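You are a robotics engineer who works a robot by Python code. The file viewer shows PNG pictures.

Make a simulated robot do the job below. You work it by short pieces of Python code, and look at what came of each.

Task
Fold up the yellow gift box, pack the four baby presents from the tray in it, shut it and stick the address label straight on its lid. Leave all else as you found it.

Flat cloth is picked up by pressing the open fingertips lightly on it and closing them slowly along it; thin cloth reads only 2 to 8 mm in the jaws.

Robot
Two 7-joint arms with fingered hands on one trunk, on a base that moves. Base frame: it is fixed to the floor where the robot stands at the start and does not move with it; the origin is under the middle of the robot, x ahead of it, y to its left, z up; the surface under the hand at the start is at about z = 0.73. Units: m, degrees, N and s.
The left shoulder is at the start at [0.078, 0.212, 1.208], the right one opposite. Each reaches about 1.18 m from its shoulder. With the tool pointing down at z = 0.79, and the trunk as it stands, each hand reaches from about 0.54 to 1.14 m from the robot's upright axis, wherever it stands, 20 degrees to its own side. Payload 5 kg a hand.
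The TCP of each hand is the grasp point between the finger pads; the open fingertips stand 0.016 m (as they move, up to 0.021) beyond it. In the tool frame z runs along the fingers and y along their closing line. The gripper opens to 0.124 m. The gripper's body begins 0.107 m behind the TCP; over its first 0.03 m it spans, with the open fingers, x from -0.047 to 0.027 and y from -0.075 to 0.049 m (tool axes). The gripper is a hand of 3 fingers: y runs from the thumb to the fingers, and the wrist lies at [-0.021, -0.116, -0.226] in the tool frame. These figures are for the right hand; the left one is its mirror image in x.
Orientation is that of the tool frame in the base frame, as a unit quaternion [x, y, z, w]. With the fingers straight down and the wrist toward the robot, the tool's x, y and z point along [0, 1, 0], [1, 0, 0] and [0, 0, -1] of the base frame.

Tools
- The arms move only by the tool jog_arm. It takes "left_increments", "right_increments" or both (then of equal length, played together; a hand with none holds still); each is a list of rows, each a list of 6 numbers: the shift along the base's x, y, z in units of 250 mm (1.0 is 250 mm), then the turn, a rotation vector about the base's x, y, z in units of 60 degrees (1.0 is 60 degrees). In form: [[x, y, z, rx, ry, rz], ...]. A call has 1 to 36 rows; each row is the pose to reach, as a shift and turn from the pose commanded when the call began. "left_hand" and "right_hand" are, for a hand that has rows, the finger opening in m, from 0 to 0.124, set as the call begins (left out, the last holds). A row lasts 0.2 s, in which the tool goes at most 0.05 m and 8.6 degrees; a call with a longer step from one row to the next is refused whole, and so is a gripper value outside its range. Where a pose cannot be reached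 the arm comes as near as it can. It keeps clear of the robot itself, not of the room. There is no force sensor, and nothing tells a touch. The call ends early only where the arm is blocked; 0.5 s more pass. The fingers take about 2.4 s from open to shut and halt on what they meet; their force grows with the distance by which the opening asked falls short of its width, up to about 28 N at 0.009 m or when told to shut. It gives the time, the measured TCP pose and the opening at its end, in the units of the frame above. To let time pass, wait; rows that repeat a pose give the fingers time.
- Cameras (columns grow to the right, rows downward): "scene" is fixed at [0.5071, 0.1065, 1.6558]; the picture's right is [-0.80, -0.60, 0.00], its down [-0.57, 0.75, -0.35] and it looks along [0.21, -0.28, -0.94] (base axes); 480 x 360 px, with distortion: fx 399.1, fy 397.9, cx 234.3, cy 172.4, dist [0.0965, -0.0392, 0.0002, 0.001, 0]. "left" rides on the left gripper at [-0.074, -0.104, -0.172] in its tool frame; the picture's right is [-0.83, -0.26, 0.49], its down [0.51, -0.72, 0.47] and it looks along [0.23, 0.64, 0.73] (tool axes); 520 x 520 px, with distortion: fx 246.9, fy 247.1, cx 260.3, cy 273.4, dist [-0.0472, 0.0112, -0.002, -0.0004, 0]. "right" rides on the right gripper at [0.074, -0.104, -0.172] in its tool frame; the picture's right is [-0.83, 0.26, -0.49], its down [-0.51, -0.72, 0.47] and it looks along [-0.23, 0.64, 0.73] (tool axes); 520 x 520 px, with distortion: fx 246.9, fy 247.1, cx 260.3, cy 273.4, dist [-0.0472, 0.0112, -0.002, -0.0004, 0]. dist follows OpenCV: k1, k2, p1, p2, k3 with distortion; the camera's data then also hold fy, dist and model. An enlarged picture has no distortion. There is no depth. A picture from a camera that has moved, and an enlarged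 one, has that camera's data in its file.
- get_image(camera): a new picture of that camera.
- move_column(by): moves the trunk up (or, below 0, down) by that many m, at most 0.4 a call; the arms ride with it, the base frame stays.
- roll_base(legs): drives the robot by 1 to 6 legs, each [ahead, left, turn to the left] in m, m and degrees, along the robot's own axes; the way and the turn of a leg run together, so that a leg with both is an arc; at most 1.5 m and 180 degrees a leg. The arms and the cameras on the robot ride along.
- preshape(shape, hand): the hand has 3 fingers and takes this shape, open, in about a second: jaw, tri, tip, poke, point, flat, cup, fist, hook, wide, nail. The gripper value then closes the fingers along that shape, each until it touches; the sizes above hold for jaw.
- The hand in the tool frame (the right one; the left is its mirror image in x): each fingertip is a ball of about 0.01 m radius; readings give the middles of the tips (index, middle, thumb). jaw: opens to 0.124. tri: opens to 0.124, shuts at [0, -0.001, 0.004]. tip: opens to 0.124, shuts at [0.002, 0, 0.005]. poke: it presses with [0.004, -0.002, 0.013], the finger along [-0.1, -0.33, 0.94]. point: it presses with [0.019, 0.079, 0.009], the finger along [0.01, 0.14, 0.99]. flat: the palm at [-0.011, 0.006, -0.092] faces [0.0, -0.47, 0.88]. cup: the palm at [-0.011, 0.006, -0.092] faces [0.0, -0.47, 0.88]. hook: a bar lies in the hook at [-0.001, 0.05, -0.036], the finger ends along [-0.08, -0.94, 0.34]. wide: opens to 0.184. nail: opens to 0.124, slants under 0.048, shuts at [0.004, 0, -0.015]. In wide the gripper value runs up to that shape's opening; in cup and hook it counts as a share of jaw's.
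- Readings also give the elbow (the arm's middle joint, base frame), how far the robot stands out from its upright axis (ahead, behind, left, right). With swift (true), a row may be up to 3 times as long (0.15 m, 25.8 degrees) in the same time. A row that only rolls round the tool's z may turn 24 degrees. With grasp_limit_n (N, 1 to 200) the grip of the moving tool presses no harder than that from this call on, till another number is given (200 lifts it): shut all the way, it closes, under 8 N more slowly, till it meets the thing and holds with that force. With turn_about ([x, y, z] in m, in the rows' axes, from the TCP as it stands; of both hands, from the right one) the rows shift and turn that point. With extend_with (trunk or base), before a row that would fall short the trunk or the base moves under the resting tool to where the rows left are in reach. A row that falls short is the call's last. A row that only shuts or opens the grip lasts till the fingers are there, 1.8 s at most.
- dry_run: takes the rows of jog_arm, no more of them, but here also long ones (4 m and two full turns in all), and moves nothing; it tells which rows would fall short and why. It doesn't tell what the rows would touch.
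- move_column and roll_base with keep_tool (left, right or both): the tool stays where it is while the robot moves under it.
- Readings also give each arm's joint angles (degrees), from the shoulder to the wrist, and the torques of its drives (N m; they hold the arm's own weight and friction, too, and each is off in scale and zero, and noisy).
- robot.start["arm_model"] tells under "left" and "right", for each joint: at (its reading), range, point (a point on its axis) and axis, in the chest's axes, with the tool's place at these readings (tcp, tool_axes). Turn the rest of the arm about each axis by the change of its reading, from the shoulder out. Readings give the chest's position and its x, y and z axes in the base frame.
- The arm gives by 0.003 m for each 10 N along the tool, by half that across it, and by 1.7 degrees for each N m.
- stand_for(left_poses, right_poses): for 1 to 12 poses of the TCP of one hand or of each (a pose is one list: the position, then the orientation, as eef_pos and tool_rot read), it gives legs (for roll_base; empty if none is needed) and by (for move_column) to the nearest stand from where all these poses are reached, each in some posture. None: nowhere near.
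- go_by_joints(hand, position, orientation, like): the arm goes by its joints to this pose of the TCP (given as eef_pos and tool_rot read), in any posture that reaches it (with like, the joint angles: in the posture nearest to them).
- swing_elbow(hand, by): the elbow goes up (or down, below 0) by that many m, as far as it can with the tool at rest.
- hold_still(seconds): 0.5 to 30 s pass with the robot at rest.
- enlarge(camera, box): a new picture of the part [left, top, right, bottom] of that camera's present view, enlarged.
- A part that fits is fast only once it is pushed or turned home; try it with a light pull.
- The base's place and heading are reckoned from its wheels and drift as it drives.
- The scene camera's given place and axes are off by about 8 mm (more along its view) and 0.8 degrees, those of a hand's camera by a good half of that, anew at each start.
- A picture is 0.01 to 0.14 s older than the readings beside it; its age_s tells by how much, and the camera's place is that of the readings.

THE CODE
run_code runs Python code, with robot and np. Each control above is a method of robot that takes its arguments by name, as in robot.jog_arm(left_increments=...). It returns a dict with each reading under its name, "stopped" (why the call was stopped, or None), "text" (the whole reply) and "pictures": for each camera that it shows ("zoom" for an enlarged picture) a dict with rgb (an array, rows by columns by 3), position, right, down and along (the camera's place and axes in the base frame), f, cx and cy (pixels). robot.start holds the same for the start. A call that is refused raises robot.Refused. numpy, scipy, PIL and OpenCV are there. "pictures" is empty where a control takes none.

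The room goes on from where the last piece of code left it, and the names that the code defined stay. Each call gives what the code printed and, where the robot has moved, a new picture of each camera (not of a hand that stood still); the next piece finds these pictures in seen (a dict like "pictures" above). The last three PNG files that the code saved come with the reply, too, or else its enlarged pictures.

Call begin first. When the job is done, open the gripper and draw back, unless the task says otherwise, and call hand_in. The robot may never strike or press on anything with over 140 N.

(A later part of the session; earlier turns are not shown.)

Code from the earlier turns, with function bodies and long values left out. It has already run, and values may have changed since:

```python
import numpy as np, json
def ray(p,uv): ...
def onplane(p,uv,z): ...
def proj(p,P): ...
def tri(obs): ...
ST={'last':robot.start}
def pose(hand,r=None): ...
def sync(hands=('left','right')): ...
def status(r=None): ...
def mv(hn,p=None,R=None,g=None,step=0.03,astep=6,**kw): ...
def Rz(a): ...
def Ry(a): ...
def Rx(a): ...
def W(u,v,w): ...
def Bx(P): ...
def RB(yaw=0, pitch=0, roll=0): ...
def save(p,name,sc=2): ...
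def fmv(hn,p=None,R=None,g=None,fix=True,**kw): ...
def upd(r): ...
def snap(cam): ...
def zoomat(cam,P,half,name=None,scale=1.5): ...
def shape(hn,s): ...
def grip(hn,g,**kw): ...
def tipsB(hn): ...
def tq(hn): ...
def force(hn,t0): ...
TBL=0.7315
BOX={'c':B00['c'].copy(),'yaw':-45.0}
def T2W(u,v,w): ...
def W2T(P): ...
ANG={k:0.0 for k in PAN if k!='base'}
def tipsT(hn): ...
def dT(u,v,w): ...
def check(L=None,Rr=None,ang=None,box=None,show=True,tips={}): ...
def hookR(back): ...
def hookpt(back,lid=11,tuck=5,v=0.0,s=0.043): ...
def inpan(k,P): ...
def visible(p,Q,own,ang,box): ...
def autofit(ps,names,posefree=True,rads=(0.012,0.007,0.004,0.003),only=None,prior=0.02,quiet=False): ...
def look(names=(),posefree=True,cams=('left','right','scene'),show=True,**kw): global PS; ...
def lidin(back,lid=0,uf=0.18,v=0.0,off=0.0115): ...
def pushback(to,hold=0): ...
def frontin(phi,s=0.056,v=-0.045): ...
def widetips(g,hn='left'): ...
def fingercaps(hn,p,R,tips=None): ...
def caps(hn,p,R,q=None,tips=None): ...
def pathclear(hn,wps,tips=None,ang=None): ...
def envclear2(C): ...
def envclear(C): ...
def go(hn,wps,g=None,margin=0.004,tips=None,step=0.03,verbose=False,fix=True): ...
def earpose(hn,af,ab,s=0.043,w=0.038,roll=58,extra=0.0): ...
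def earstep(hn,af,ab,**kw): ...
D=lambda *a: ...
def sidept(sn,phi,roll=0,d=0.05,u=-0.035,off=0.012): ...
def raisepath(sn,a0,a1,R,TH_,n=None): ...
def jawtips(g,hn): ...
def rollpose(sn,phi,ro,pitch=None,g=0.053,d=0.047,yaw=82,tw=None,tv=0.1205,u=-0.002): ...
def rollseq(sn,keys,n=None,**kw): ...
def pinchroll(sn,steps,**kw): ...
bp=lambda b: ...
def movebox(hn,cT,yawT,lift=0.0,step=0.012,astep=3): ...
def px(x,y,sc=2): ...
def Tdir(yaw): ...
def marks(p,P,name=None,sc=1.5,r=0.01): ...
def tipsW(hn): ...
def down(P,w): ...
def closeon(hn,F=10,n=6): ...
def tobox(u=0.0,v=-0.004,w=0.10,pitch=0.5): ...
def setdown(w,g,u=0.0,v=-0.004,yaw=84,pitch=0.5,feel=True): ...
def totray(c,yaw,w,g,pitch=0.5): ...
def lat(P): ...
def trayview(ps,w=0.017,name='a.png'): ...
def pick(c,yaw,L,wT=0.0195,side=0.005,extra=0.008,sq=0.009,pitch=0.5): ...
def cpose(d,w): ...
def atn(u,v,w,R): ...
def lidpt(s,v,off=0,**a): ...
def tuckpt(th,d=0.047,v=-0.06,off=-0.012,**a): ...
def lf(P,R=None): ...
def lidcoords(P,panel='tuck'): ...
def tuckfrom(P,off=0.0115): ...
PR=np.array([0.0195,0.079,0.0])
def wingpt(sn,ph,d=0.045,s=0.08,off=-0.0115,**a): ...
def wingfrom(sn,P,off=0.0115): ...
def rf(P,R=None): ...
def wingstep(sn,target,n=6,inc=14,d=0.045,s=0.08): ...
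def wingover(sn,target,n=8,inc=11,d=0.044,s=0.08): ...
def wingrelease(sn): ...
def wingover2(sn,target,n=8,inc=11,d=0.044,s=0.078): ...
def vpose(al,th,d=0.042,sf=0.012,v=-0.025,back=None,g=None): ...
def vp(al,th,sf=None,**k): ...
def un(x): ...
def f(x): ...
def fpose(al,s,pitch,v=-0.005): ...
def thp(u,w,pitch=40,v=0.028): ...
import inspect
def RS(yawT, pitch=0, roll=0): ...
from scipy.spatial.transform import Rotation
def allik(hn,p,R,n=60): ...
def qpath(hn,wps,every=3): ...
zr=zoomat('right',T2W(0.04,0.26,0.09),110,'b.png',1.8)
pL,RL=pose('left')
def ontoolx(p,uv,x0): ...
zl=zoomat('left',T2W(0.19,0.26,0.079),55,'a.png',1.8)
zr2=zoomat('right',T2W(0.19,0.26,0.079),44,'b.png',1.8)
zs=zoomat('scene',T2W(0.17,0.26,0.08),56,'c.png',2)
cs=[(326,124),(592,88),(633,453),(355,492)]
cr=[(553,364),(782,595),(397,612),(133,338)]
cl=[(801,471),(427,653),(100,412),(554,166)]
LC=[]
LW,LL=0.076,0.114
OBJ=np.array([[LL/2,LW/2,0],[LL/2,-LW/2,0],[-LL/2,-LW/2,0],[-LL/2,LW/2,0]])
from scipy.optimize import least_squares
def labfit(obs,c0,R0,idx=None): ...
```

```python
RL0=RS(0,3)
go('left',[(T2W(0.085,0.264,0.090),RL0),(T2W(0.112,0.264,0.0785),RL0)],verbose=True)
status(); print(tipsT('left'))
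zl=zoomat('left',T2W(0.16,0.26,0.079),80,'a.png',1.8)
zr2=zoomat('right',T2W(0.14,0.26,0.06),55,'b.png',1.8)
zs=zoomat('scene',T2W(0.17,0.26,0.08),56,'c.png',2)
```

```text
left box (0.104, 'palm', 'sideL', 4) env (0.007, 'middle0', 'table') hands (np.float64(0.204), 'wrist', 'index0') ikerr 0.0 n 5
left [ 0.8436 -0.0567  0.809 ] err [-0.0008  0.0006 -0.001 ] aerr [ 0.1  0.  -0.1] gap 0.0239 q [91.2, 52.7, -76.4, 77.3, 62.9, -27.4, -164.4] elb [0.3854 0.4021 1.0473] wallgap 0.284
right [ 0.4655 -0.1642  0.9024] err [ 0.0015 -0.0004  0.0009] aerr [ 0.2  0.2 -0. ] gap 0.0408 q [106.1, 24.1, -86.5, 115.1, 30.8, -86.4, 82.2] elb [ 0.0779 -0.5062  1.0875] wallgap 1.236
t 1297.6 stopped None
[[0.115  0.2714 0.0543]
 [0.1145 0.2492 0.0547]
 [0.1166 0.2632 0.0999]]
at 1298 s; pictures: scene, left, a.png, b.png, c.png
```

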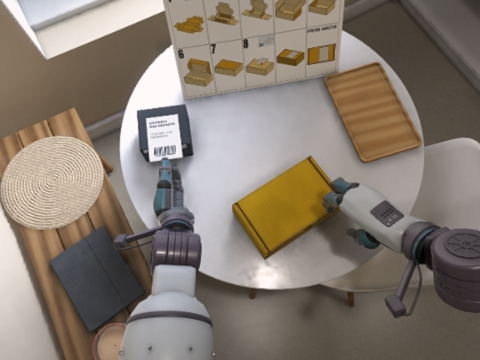

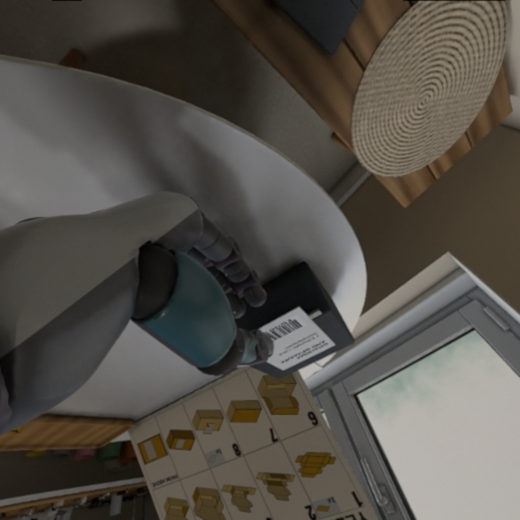

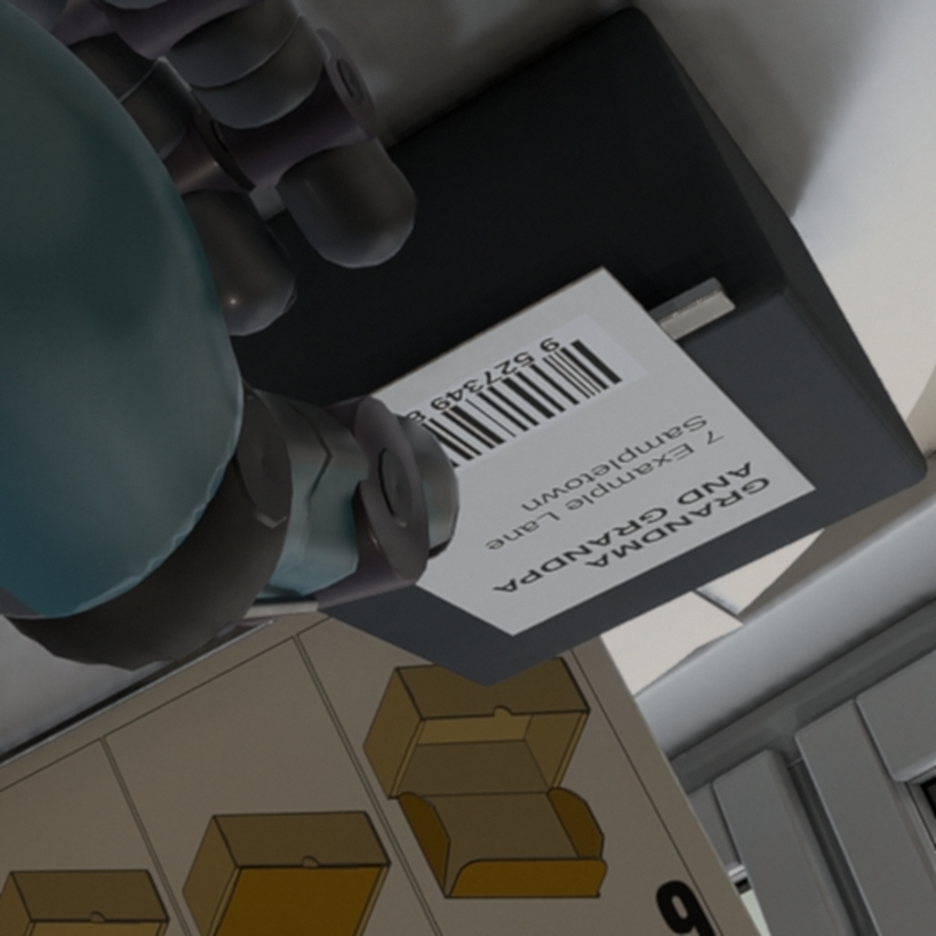

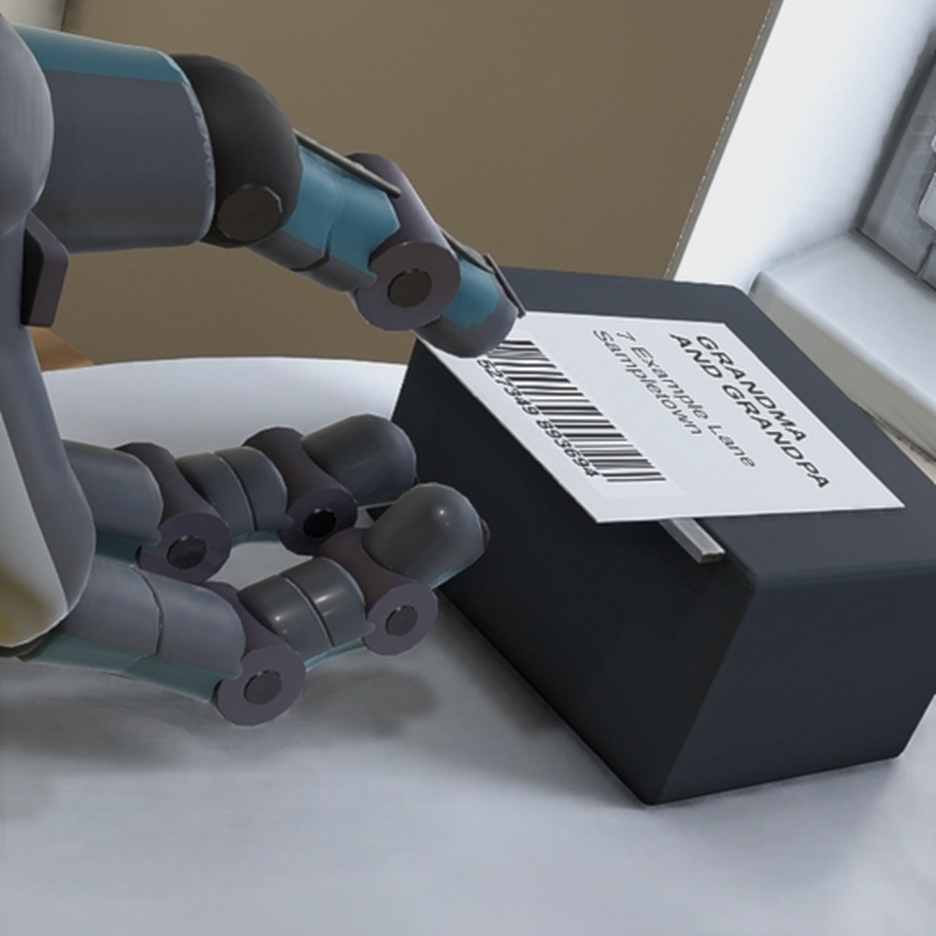

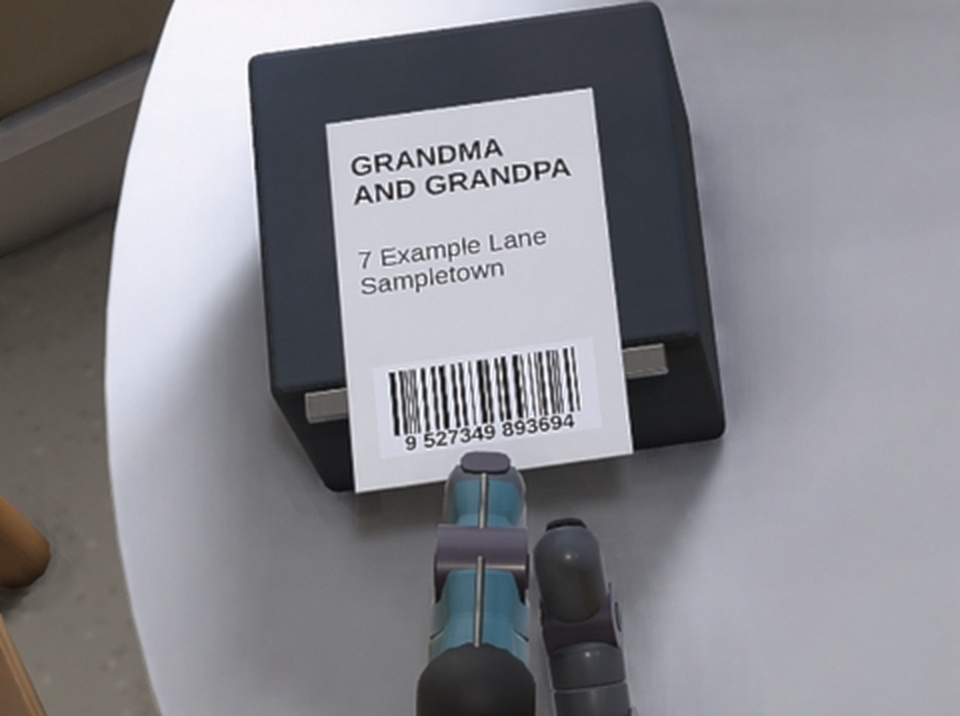

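```python
for nm,a,b in [('thumb',(485,494),(474,314)),('middle',(566,555),(438,527)),('labNR',(633,453),(598,521)),('labFR',(592,88),(904,507)),('labFL',(326,124),(723,322))]:
    X,e=tri([(zs,px(*a,2)),(zr2,px(*b,1.8))]); print(nm,W2T(X).round(4),e)
c,R,e=labfit([(zl,[px(815,490,1.8),px(513,634,1.8),None,px(603,268,1.8)])],np.mean(LC,0),Rz(-45)); print(W2T(c).round(4),(Rz(45)*R).as_euler('ZYX',degrees=True).round(1),e)
```

```text
thumb [0.1212 0.2596 0.1036] [0. 0.]
middle [0.1177 0.246  0.0591] [0.0009 0.0009]
labNR [0.1372 0.2223 0.0787] [0.0005 0.0005]
labFR [0.2506 0.2229 0.0792] [0.0007 0.0007]
labFL [0.2501 0.2989 0.0803] [0.0007 0.0007]
[0.1912 0.2635 0.0741] [ 0.1 -0.5  0.6] 0.0
at 1298 s; pictures: none, as the robot has not moved
```

```python
fmv('left',T2W(0.125,0.265,0.0758),RL0,step=0.01)
fmv('left',T2W(0.140,0.265,0.0755),RL0,step=0.008)
print(tipsT('left'))
zoomat('right',T2W(0.15,0.26,0.06),55,'a.png',1.6)
t0=tq('left')
closeon('left',10)
print(tipsT('left'),force('left',t0))
zr2=zoomat('right',T2W(0.15,0.26,0.06),55,'b.png',1.6)
zl=zoomat('left',T2W(0.16,0.26,0.079),80,'c.png',1.6)
```

```text
[[0.146  0.2716 0.0514]
 [0.1456 0.2494 0.0519]
 [0.1477 0.2634 0.0971]]
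gap 0.0001 [[-0.007, 0.0055, 0.0056], [0.0165, 0.0081, 0.0039], [0.0001, -0.0087, 0.003]]
gaps [0.0001, 0.0001] tips [[-0.009, 0.0058, 0.0044], [0.0165, 0.0081, 0.0039], [0.0007, -0.0098, 0.0024]]
[[0.1459 0.2733 0.0688]
 [0.1454 0.2478 0.0665]
 [0.1447 0.2636 0.0845]] [-0.7  0.6  0.2]
at 1303 s; pictures: scene, left, a.png, b.png, c.png
```

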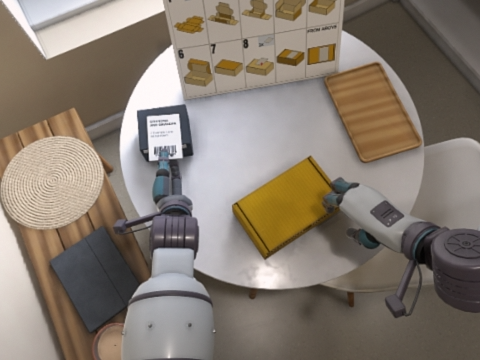

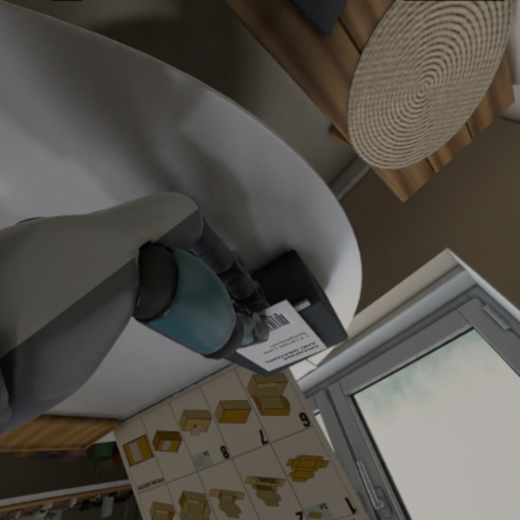

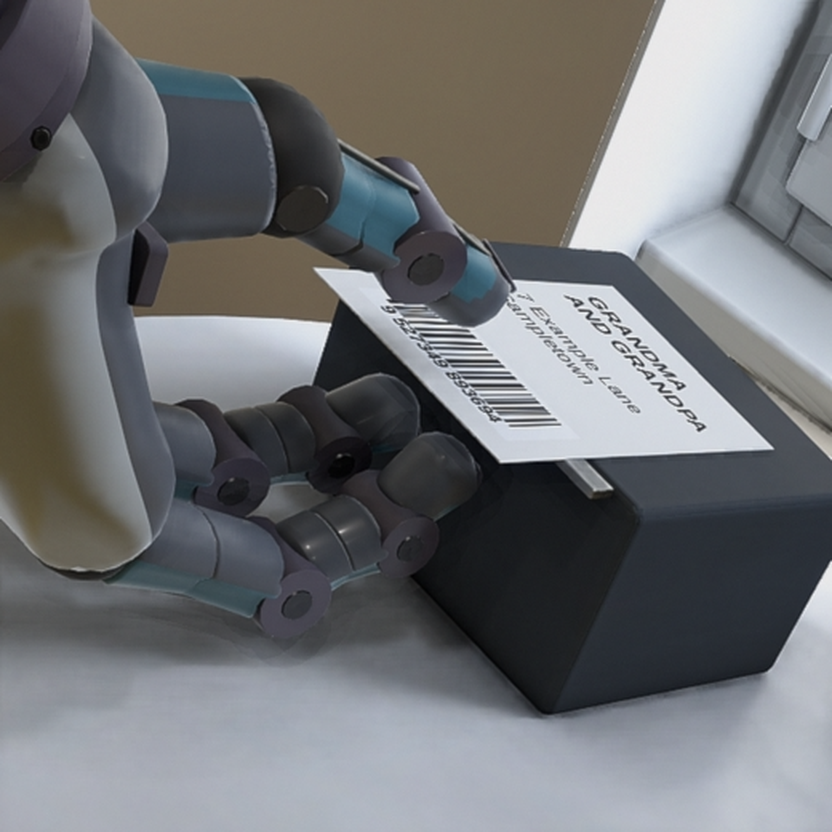

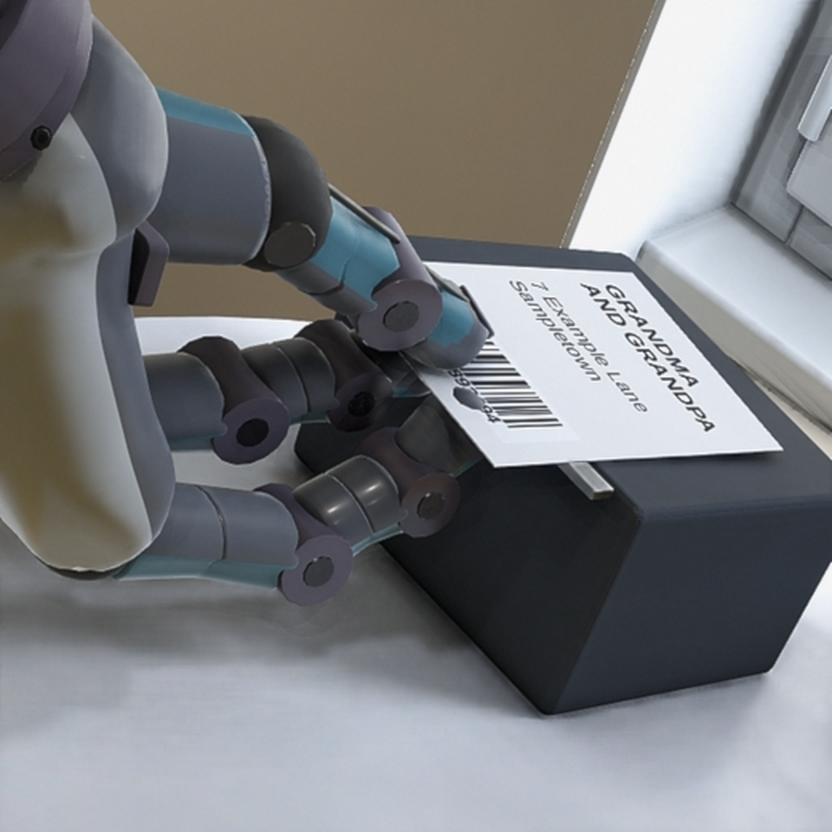

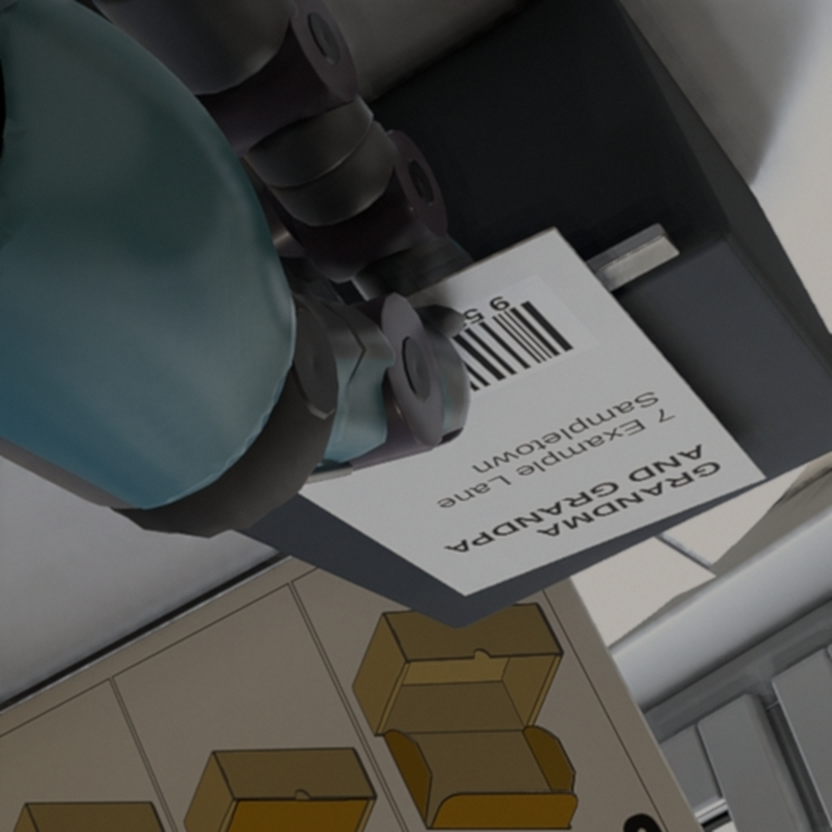

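```python
mv('left',T2W(0.138,0.265,0.080),RL0,step=0.003); print(force('left',t0))
mv('left',T2W(0.134,0.265,0.090),RL0,step=0.004); print(force('left',t0))
print(tipsT('left'),ST['last']['left_fingertips'])
zr2=zoomat('right',T2W(0.17,0.26,0.07),55,'b.png',1.6)
zl=zoomat('left',T2W(0.17,0.26,0.09),80,'c.png',1.6)
```

```text
[-2.3  0.7  0.8]
[-0.5  0.   0.7]
[[0.1401 0.2755 0.083 ]
 [0.1397 0.25   0.0807]
 [0.139  0.2658 0.0987]] [[-0.009, 0.0058, 0.0044], [0.0165, 0.0081, 0.0039], [0.0007, -0.0098, 0.0024]]
at 1304 s; pictures: scene, left, b.png, c.png
```

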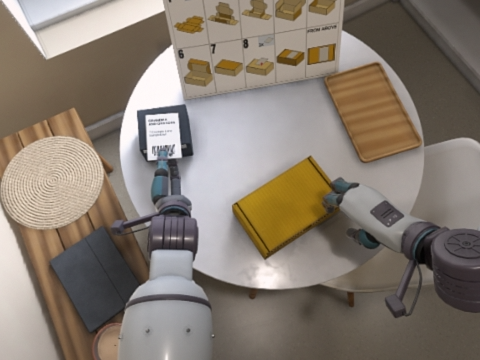

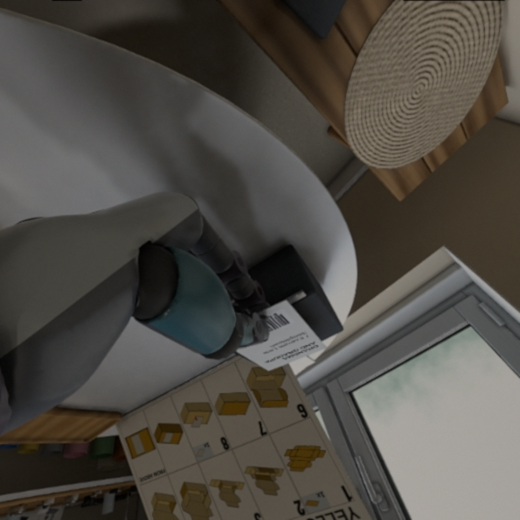

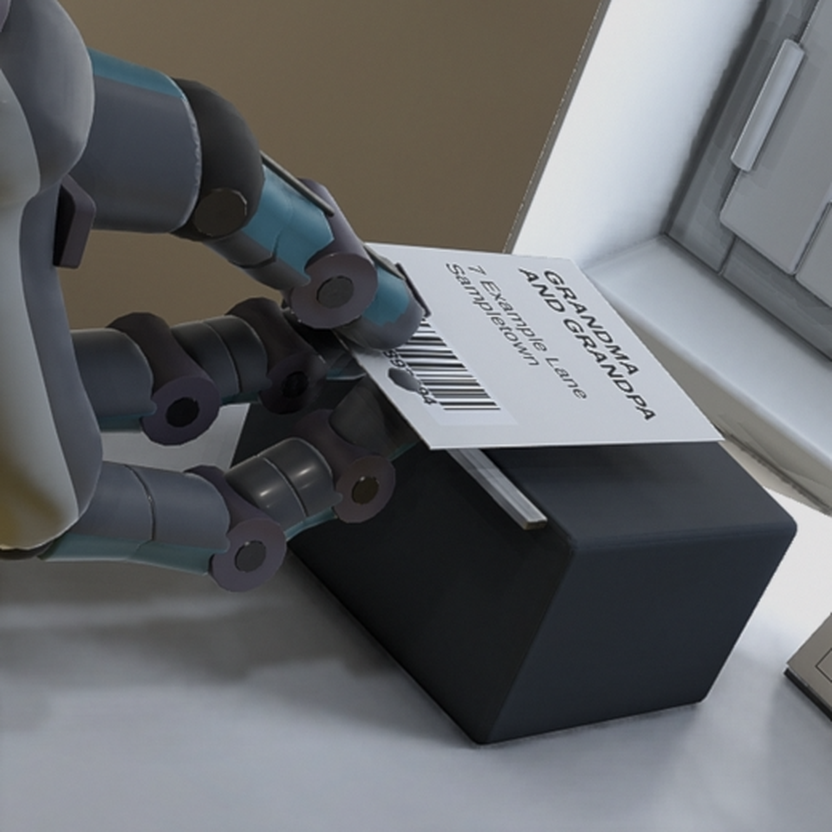

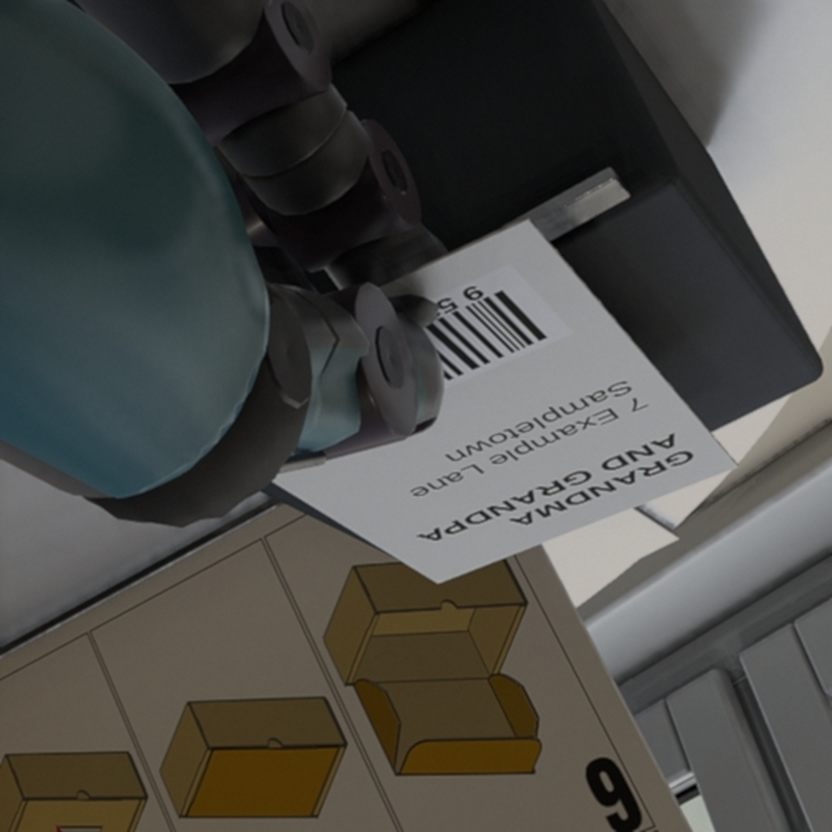

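```python
pL,RL=pose('left')
c0=T2W(0.186,0.262,0.092)
for nm,o in [('left',[(zl,[px(737,465,1.6),px(439,583,1.6),None,px(529,219,1.6)])]),('right',[(zr2,[px(575,260,1.6),px(724,440,1.6),px(431,449,1.6),None])])]:
    c,R,e=labfit(o,c0,Rz(-45)); print(nm,W2T(c).round(4),(Rz(45)*R).as_euler('ZYX',degrees=True).round(1),e,'tool',RL.inv().apply(c-pL).round(4))
    if nm=='left': LT=(RL.inv().apply(c-pL),RL.inv()*R)
def labpose(u,v,w,tilt,yaw=0,roll=0,ref=(LL/2,0,0)):
    # tool pose so that label point ref is at box (u,v,w), label pitched far-end-down by tilt
    Rl=Rz(BOX['yaw']+yaw)*Ry(tilt)*Rx(roll); c=W(u,v,w)-Rl.apply(ref); Rt=Rl*LT[1].inv(); return c-Rt.apply(LT[0]),Rt
ANG.update(front=90,back=90,lid=90)
for tilt in (15,18,21,24):
    p,R=labpose(0.056,-0.02,0.071,tilt)
    pts={'PIPb':[0.02,0.047,-0.036],'DIP':[0.02,0.027,-0.006],'tipm':[0.0165,0.008,0.004]}
    print(tilt,{k:Bx(p+R.apply(v)).round(4) for k,v in pts.items()})
    check((p,R))
wps=[(T2W(0.11,0.26,0.13),RS(3,5)),labpose(0.056,0.10,0.13,10,-10),labpose(0.056,-0.02,0.11,20)]
qpath('left',wps); print(pathclear('left',wps))
```

```text
left [0.1879 0.2627 0.0904] [-2.1 -2.   3.5] 0.0 tool [ 0.0042 -0.0041  0.0516]
right [0.1968 0.2655 0.0919] [-2.2 -2.8  4.8] 0.0 tool [ 0.0014 -0.0061  0.0604]
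15 {'PIPb': array([-0.0978, -0.0423,  0.0688]), 'DIP': array([-0.0628, -0.0399,  0.0772]), 'tipm': array([-0.0472, -0.0348,  0.0914])}
  left q=[87, 40, -73, 116, 33, -89, -97] elbz=0.99 env 0.077 palm/table box [(0.021, 'middle0', 'front'), (0.024, 'index0', 'front')]
  right env 0.212 fore/chair box [(0.139, 'index0', 'tuck'), (0.139, 'middle0', 'lid')] | hands -0.084 ('wrist', 'w2')
18 {'PIPb': array([-0.0977, -0.0423,  0.0768]), 'DIP': array([-0.0624, -0.0399,  0.0834]), 'tipm': array([-0.046 , -0.0348,  0.0968])}
  left q=[89, 40, -73, 115, 38, -89, -98] elbz=1.00 env 0.089 palm/table box [(0.021, 'middle0', 'front'), (0.027, 'index0', 'front')]
  right env 0.212 fore/chair box [(0.139, 'index0', 'tuck'), (0.139, 'middle0', 'lid')] | hands -0.089 ('wrist', 'w2')
21 {'PIPb': array([-0.0972, -0.0423,  0.0849]), 'DIP': array([-0.0615, -0.0399,  0.0896]), 'tipm': array([-0.0445, -0.0348,  0.1021])}
  left q=[91, 40, -74, 114, 42, -90, -98] elbz=1.01 env 0.100 palm/table box [(0.023, 'middle0', 'front'), (0.032, 'index0', 'front')]
  right env 0.212 fore/chair box [(0.139, 'index0', 'tuck'), (0.139, 'middle0', 'lid')] | hands -0.095 ('wrist', 'w2')
24 {'PIPb': array([-0.0963, -0.0423,  0.0929]), 'DIP': array([-0.0604, -0.0399,  0.0957]), 'tipm': array([-0.0427, -0.0348,  0.1073])}
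  left q=[93, 40, -74, 113, 47, -90, -99] elbz=1.03 env 0.111 palm/table box [(0.027, 'middle0', 'front'), (0.036, 'index0', 'front')]
  right env 0.212 fore/chair box [(0.139, 'index0', 'tuck'), (0.139, 'middle0', 'lid')] | hands -0.093 ('wrist', 'w2')
0 [  93.   51.  -76.   76.   64.  -30. -165.] 0.0 [0.39 0.39 1.05] 0.29
3 [  95.   54.  -75.   82.   59.  -36. -157.] 0.0 [0.39 0.41 1.07] 0.28
6 [  93.   57.  -74.   91.   52.  -41. -147.] 0.0 [0.38 0.43 1.07] 0.26
9 [  92.   59.  -74.   98.   47.  -46. -138.] 0.0 [0.37 0.45 1.07] 0.25
12 [  91.   61.  -73.  106.   44.  -51. -130.] 0.0 [0.36 0.46 1.07] 0.24
15 [  90.   62.  -73.  112.   41.  -57. -123.] 0.0 [0.36 0.47 1.07] 0.24
18 [  89.   63.  -73.  118.   39.  -63. -117.] 0.0 [0.35 0.48 1.08] 0.23
21 [  88.   63.  -73.  124.   38.  -69. -112.] 0.0 [0.35 0.48 1.07] 0.23
24 [  89.   59.  -73.  125.   39.  -76. -107.] 0.0 [0.37 0.45 1.06] 0.25
27 [  91.   52.  -73.  122.   41.  -83. -104.] 0.0 [0.39 0.39 1.05] 0.29
30 [  93.   45.  -73.  119.   43.  -89. -100.] 0.0 [0.4  0.34 1.04] 0.33
32 [ 94.  41. -73. 116.  44. -92. -98.] 0.0 [0.41 0.3  1.03] 0.36
((0.026, 'middle0', 'sideL', 19), (0.014, 'middle', 'dispenser'), (np.float64(-0.095), 'wrist', 'w2'), np.float64(4.855935548172131e-06), 33)
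at 1304 s; pictures: none, as the robot has not moved
```

```python
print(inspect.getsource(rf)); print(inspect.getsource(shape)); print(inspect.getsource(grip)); print(PR)
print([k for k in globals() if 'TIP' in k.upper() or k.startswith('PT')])
Lp=labpose(0.056,-0.02,0.071,20)
ptips=np.array([[0.0195,0.079,0],[-0.015,0.02,-0.06],[0,-0.02,-0.04]])
for yaw,pit in [(50,0),(65,0),(80,0),(95,0),(65,15),(80,15),(95,15)]:
    R=RB(yaw,pit); p=W(0.048,-0.02,0.084)-R.apply(PR); print(yaw,pit); check(Lp,(p,R),tips={'right':ptips})
```

```text
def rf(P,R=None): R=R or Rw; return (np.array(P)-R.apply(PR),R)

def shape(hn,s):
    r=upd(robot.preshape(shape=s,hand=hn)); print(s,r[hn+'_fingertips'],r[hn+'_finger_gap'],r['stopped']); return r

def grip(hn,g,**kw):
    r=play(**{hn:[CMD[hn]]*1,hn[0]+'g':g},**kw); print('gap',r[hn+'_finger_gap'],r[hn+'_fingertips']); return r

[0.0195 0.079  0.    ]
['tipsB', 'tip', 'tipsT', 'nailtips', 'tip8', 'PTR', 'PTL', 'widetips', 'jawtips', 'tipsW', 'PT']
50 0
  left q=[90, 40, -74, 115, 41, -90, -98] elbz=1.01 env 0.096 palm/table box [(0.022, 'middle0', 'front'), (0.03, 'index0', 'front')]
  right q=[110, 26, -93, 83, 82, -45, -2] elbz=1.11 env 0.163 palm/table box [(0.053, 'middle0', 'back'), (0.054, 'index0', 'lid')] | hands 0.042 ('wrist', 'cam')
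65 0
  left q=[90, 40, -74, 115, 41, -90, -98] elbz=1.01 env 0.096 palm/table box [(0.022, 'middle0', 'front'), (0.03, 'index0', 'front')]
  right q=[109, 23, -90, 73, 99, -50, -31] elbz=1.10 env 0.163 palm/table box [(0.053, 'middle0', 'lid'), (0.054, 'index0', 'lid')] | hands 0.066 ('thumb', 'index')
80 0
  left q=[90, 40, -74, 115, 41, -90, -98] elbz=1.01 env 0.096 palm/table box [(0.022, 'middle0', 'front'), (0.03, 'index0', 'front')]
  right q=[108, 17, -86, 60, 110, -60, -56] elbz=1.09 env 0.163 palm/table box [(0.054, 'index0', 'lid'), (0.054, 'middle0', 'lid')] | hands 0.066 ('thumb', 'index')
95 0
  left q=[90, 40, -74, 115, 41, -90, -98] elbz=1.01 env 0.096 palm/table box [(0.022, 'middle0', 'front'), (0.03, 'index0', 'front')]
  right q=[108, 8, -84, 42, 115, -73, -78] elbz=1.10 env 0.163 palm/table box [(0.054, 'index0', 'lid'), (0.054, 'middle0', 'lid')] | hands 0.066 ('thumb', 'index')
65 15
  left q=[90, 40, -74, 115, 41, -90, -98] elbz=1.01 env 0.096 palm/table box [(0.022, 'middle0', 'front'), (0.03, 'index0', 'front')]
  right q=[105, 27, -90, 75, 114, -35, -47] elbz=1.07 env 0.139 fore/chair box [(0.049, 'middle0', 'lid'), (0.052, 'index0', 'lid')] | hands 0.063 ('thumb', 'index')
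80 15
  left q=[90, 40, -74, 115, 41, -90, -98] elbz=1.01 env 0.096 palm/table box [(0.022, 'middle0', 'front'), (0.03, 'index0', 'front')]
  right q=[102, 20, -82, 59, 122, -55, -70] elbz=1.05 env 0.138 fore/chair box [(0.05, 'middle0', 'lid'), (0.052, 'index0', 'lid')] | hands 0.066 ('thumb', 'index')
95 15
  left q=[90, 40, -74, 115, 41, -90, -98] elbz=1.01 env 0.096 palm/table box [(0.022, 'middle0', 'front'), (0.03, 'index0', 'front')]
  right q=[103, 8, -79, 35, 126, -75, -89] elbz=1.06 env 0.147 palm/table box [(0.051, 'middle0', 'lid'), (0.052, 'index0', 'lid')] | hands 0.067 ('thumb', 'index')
at 1304 s; pictures: none, as the robot has not moved
```

```python
RR=RB(70,10)
go('right',[(W(-0.04,-0.17,0.19),RB(35,10)),rf(W(0.05,-0.14,0.16),RR)],verbose=True)
shape('right','point')
print(tipsB('right'))
wps=[(T2W(0.12,0.262,0.125),RS(1,4)),labpose(0.056,0.12,0.13,10,-10),labpose(0.056,-0.02,0.105,18)]
go('left',wps,verbose=True,step=0.02)
status()
zl=zoomat('left',W(0,-0.02,0.10),130,'a.png',1.8)
zr2=zoomat('right',W(0,-0.02,0.10),110,'b.png',1.8)
zs=zoomat('scene',W(0,0,0.08),80,'c.png',2)
```

```text
right box (0.091, 'index', 'lid', 0) env (0.126, 'thumb', 'table') hands (np.float64(0.206), 'index0', 'wrist') ikerr 0.0 n 18
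point [[0.0198, 0.0826, -0.0017], [-0.0144, -0.0103, -0.0627], [0.0248, 0.0386, -0.0317]] 0.0001 None
[[ 0.0515 -0.1361  0.1625]
 [ 0.0482 -0.2433  0.2074]
 [ 0.03   -0.1797  0.1848]]
left box (0.033, 'middle0', 'sideL', 19) env (0.012, 'middle', 'dispenser') hands (np.float64(0.12), 'middle', 'index') ikerr 0.0002 n 33
left [ 0.5207 -0.1639  0.8704] err [-0.0013  0.0002 -0.0001] aerr [-0.  -0.2  0.2] gap 0.0001 q [92.6, 40.6, -73.3, 117.5, 40.6, -91.9, -96.6] elb [0.41   0.3062 1.0205] wallgap 0.36
right [ 0.5414 -0.383   0.8788] err [0.0007 0.0009 0.001 ] aerr [-0.5  0.1 -0.2] gap 0.1189 q [106.2, 32.9, -78.9, 71.8, 112.7, -56.0, -52.5] elb [ 0.0207 -0.5513  1.095 ] wallgap 1.301
t 1315.5 stopped None
at 1315 s; pictures: scene, right, left, a.png, b.png, c.png
```

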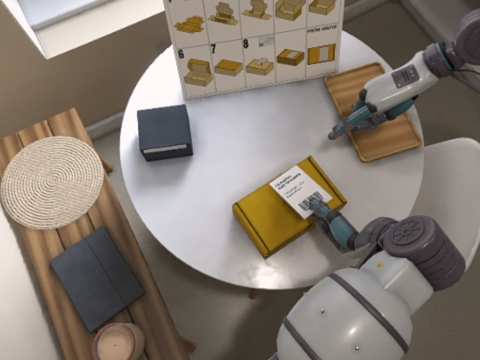

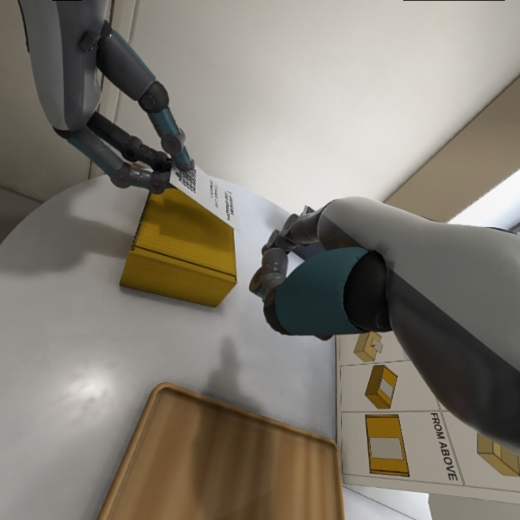

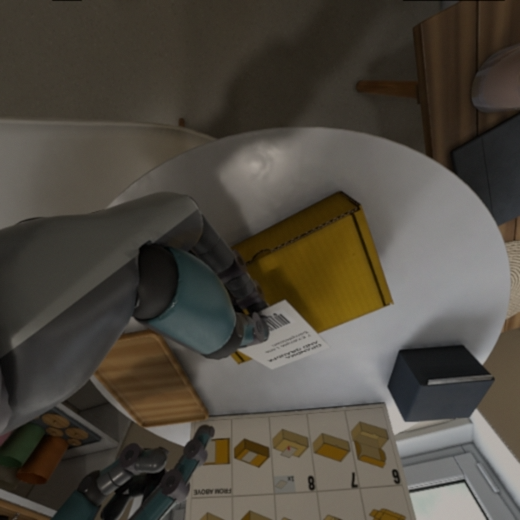

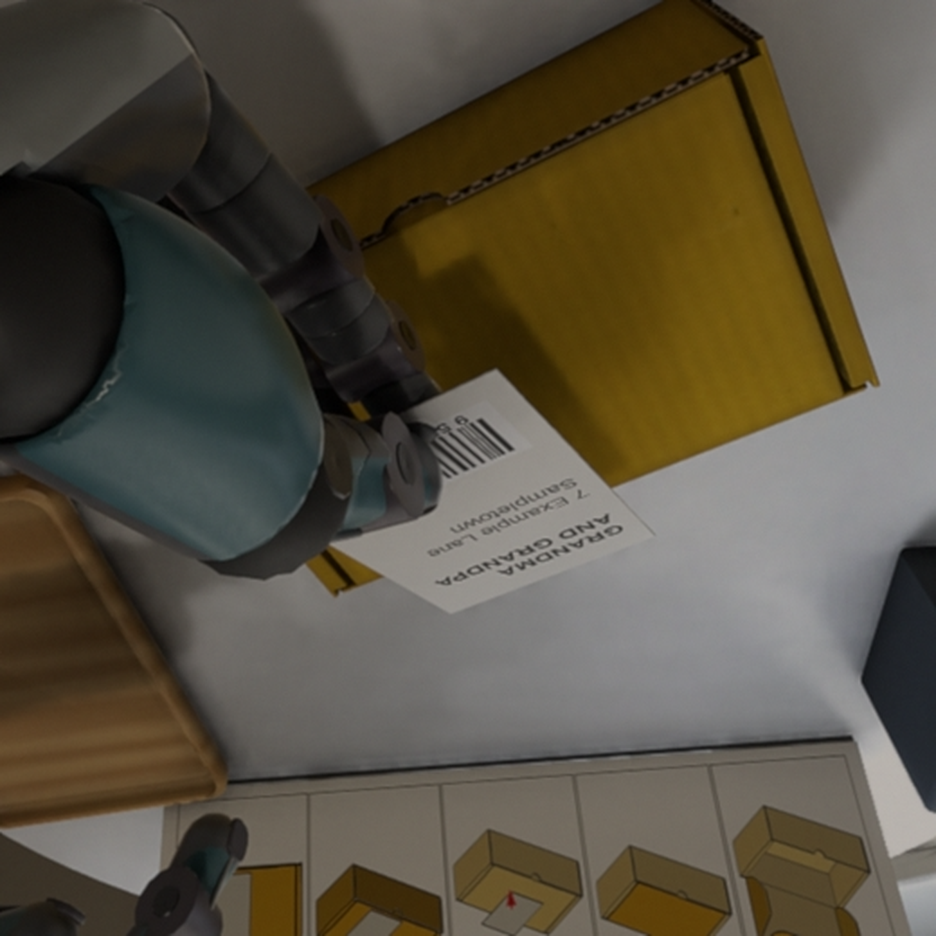

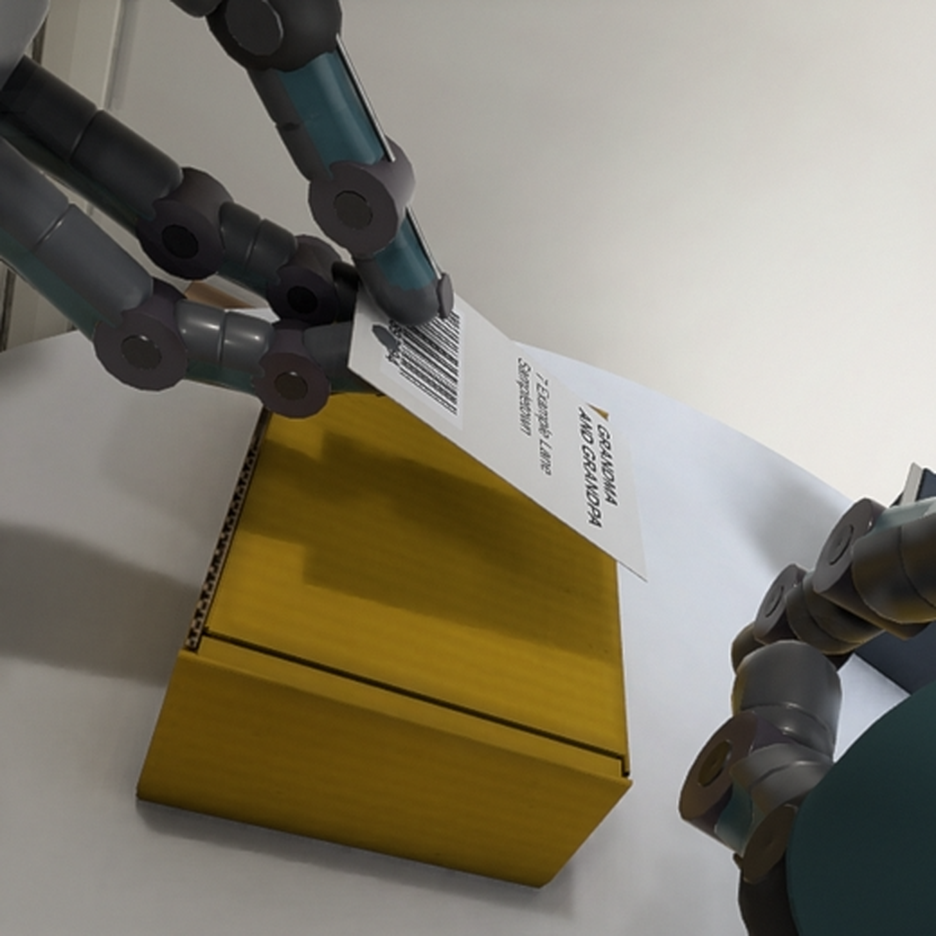

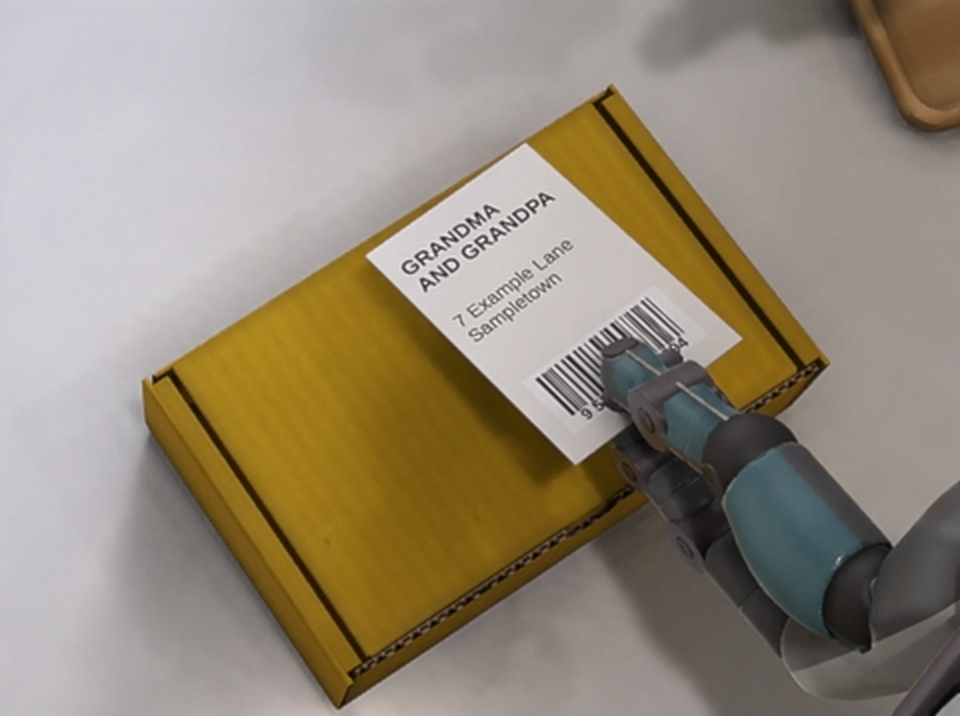

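```python
S=lambda L,sc:[None if a is None else px(*a,sc) for a in L]
def rel(ls,ll,lr,bs,bl,br,show=True):
    for nm,(s,l,r) in (('label',(ls,ll,lr)),('lid',(bs,bl,br))):
        for k,a,b,c in zip(['FL','FR','NR','NL'],S(s,2),S(l,1.8),S(r,1.8)):
            o=[]
            if a and b: X,e=tri([(zs,a),(zl,b)]); o.append(('s+l',Bx(X).round(4),e[0]))
            if a and c: X,e=tri([(zs,a),(zr2,c)]); o.append(('s+r',Bx(X).round(4),e[0]))
            if b and c: X,e=tri([(zl,b),(zr2,c)]); o.append(('l+r',Bx(X).round(4),e[0]))
            print(nm,k,o)
ls=[(366,254),(526,143),(742,338),(576,464)]; ll=[(654,535),(451,613),None,(496,369)]; lr=[None,(646,581),(348,365),None]
bs=[(176,369),(595,103),(796,369),(367,656)]; bl=[(842,397),(356,586),None,(727,74)]; br=[None,(627,757),(211,631),None]
rel(ls,ll,lr,bs,bl,br)
pL,RL=pose('left'); Rl=RL*LT[1]; cl_=pL+RL.apply(LT[0])
print('pred',[Bx(cl_+Rl.apply(o)).round(4) for o in OBJ])
for nm,o in [('left',[(zl,S(ll,1.8))]),('scene',[(zs,S(ls,2))]),('all',[(zl,S(ll,1.8)),(zs,S(ls,2)),(zr2,S(lr,1.8))])]:
    c,R,e=labfit(o,cl_,Rl); print(nm,Bx(c).round(4),(Rz(-BOX['yaw'])*R).as_euler('ZYX',degrees=True).round(1),e)
print([Bx(onplane(zs,a,TBL+0.069)).round(4) for a in S(bs,2)])
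```

```text
label FL [('s+l', array([0.0529, 0.0193, 0.1081]), np.float64(0.0013))]
label FR [('s+l', array([ 0.0553, -0.0568,  0.1052]), np.float64(0.0007)), ('s+r', array([ 0.0546, -0.056 ,  0.1102]), np.float64(0.0005)), ('l+r', array([ 0.0547, -0.0548,  0.108 ]), np.float64(0.0017))]
label NR [('s+r', array([-0.0528, -0.0616,  0.1447]), np.float64(0.001))]
label NL [('s+l', array([-0.0564,  0.0134,  0.1417]), np.float64(0.0016))]
lid FL [('s+l', array([0.0652, 0.0951, 0.0712]), np.float64(0.0006))]
lid FR [('s+l', array([ 0.0618, -0.1014,  0.0695]), np.float64(0.0003)), ('s+r', array([ 0.0623, -0.101 ,  0.0732]), np.float64(0.0016)), ('l+r', array([ 0.063 , -0.1005,  0.0711]), np.float64(0.002))]
lid NR [('s+r', array([-0.0651, -0.0965,  0.0719]), np.float64(0.0014))]
lid NL [('s+l', array([-0.0628,  0.099 ,  0.0689]), np.float64(0.0013))]
pred [array([0.0547, 0.0182, 0.1053]), array([ 0.055 , -0.0578,  0.1053]), array([-0.0535, -0.0582,  0.1401]), array([-0.0538,  0.0178,  0.1402])]
left [-0.0024 -0.0197  0.1253] [ 2.8 17.3  2.3] 0.0
scene [-0.0005 -0.0226  0.1246] [ 3.3 17.2  3.6] 0.19
all [-0.0009 -0.0208  0.1265] [ 3.1 18.3  0.7] 2.49
[array([0.066 , 0.0942, 0.069 ]), array([ 0.0618, -0.102 ,  0.069 ]), array([-0.0663, -0.0976,  0.069 ]), array([-0.062,  0.098,  0.069])]
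at 1315 s; pictures: none, as the robot has not moved
```

```python
c=W(-0.0008,-0.0212,0.1252); Rl=Rz(BOX['yaw']+3.1)*Ry(17.6)*Rx(2.3)
LT=(RL.inv().apply(c-pL),RL.inv()*Rl)
BOX['c']=W(-0.0001,-0.0018,0); BOX['yaw']-=1.5
p,R=labpose(0.056,-0.0196,0.084,20); check((p,R))
go('left',[(p,R)],step=0.01,verbose=True); status()
zl=zoomat('left',W(0,0,0.08),110,'a.png',1.8)
zr2=zoomat('right',W(0,-0.02,0.09),90,'b.png',1.8)
zs=zoomat('scene',W(0,0,0.08),68,'c.png',2)
```

```text
left q=[91, 43, -73, 116, 43, -86, -101] elbz=1.02 env 0.107 palm/table box [(0.027, 'middle0', 'front'), (0.037, 'index0', 'front')]
  right env 0.202 fore/chair box [(0.134, 'index0', 'sideR'), (0.138, 'middle0', 'sideR')] | hands 0.129 ('middle', 'index')
left box (0.021, 'middle', 'front', 1) env (0.079, 'middle0', 'table') hands (np.float64(0.126), 'middle', 'index') ikerr 0.0 n 2
left [ 0.5273 -0.161   0.8495] err [ 0.0021  0.0007 -0.001 ] aerr [-0.  -0.2  0. ] gap 0.0001 q [91.4, 43.2, -73.3, 116.6, 43.1, -85.5, -100.8] elb [0.401  0.3246 1.0236] wallgap 0.347
right [ 0.5414 -0.3832  0.8786] err [0.0007 0.0007 0.0008] aerr [-0.4  0.2 -0.2] gap 0.1189 q [106.1, 32.8, -78.9, 71.7, 112.7, -56.0, -52.6] elb [ 0.0207 -0.5513  1.095 ] wallgap 1.301
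t 1316.9 stopped None
at 1317 s; pictures: scene, left, a.png, b.png, c.png
```

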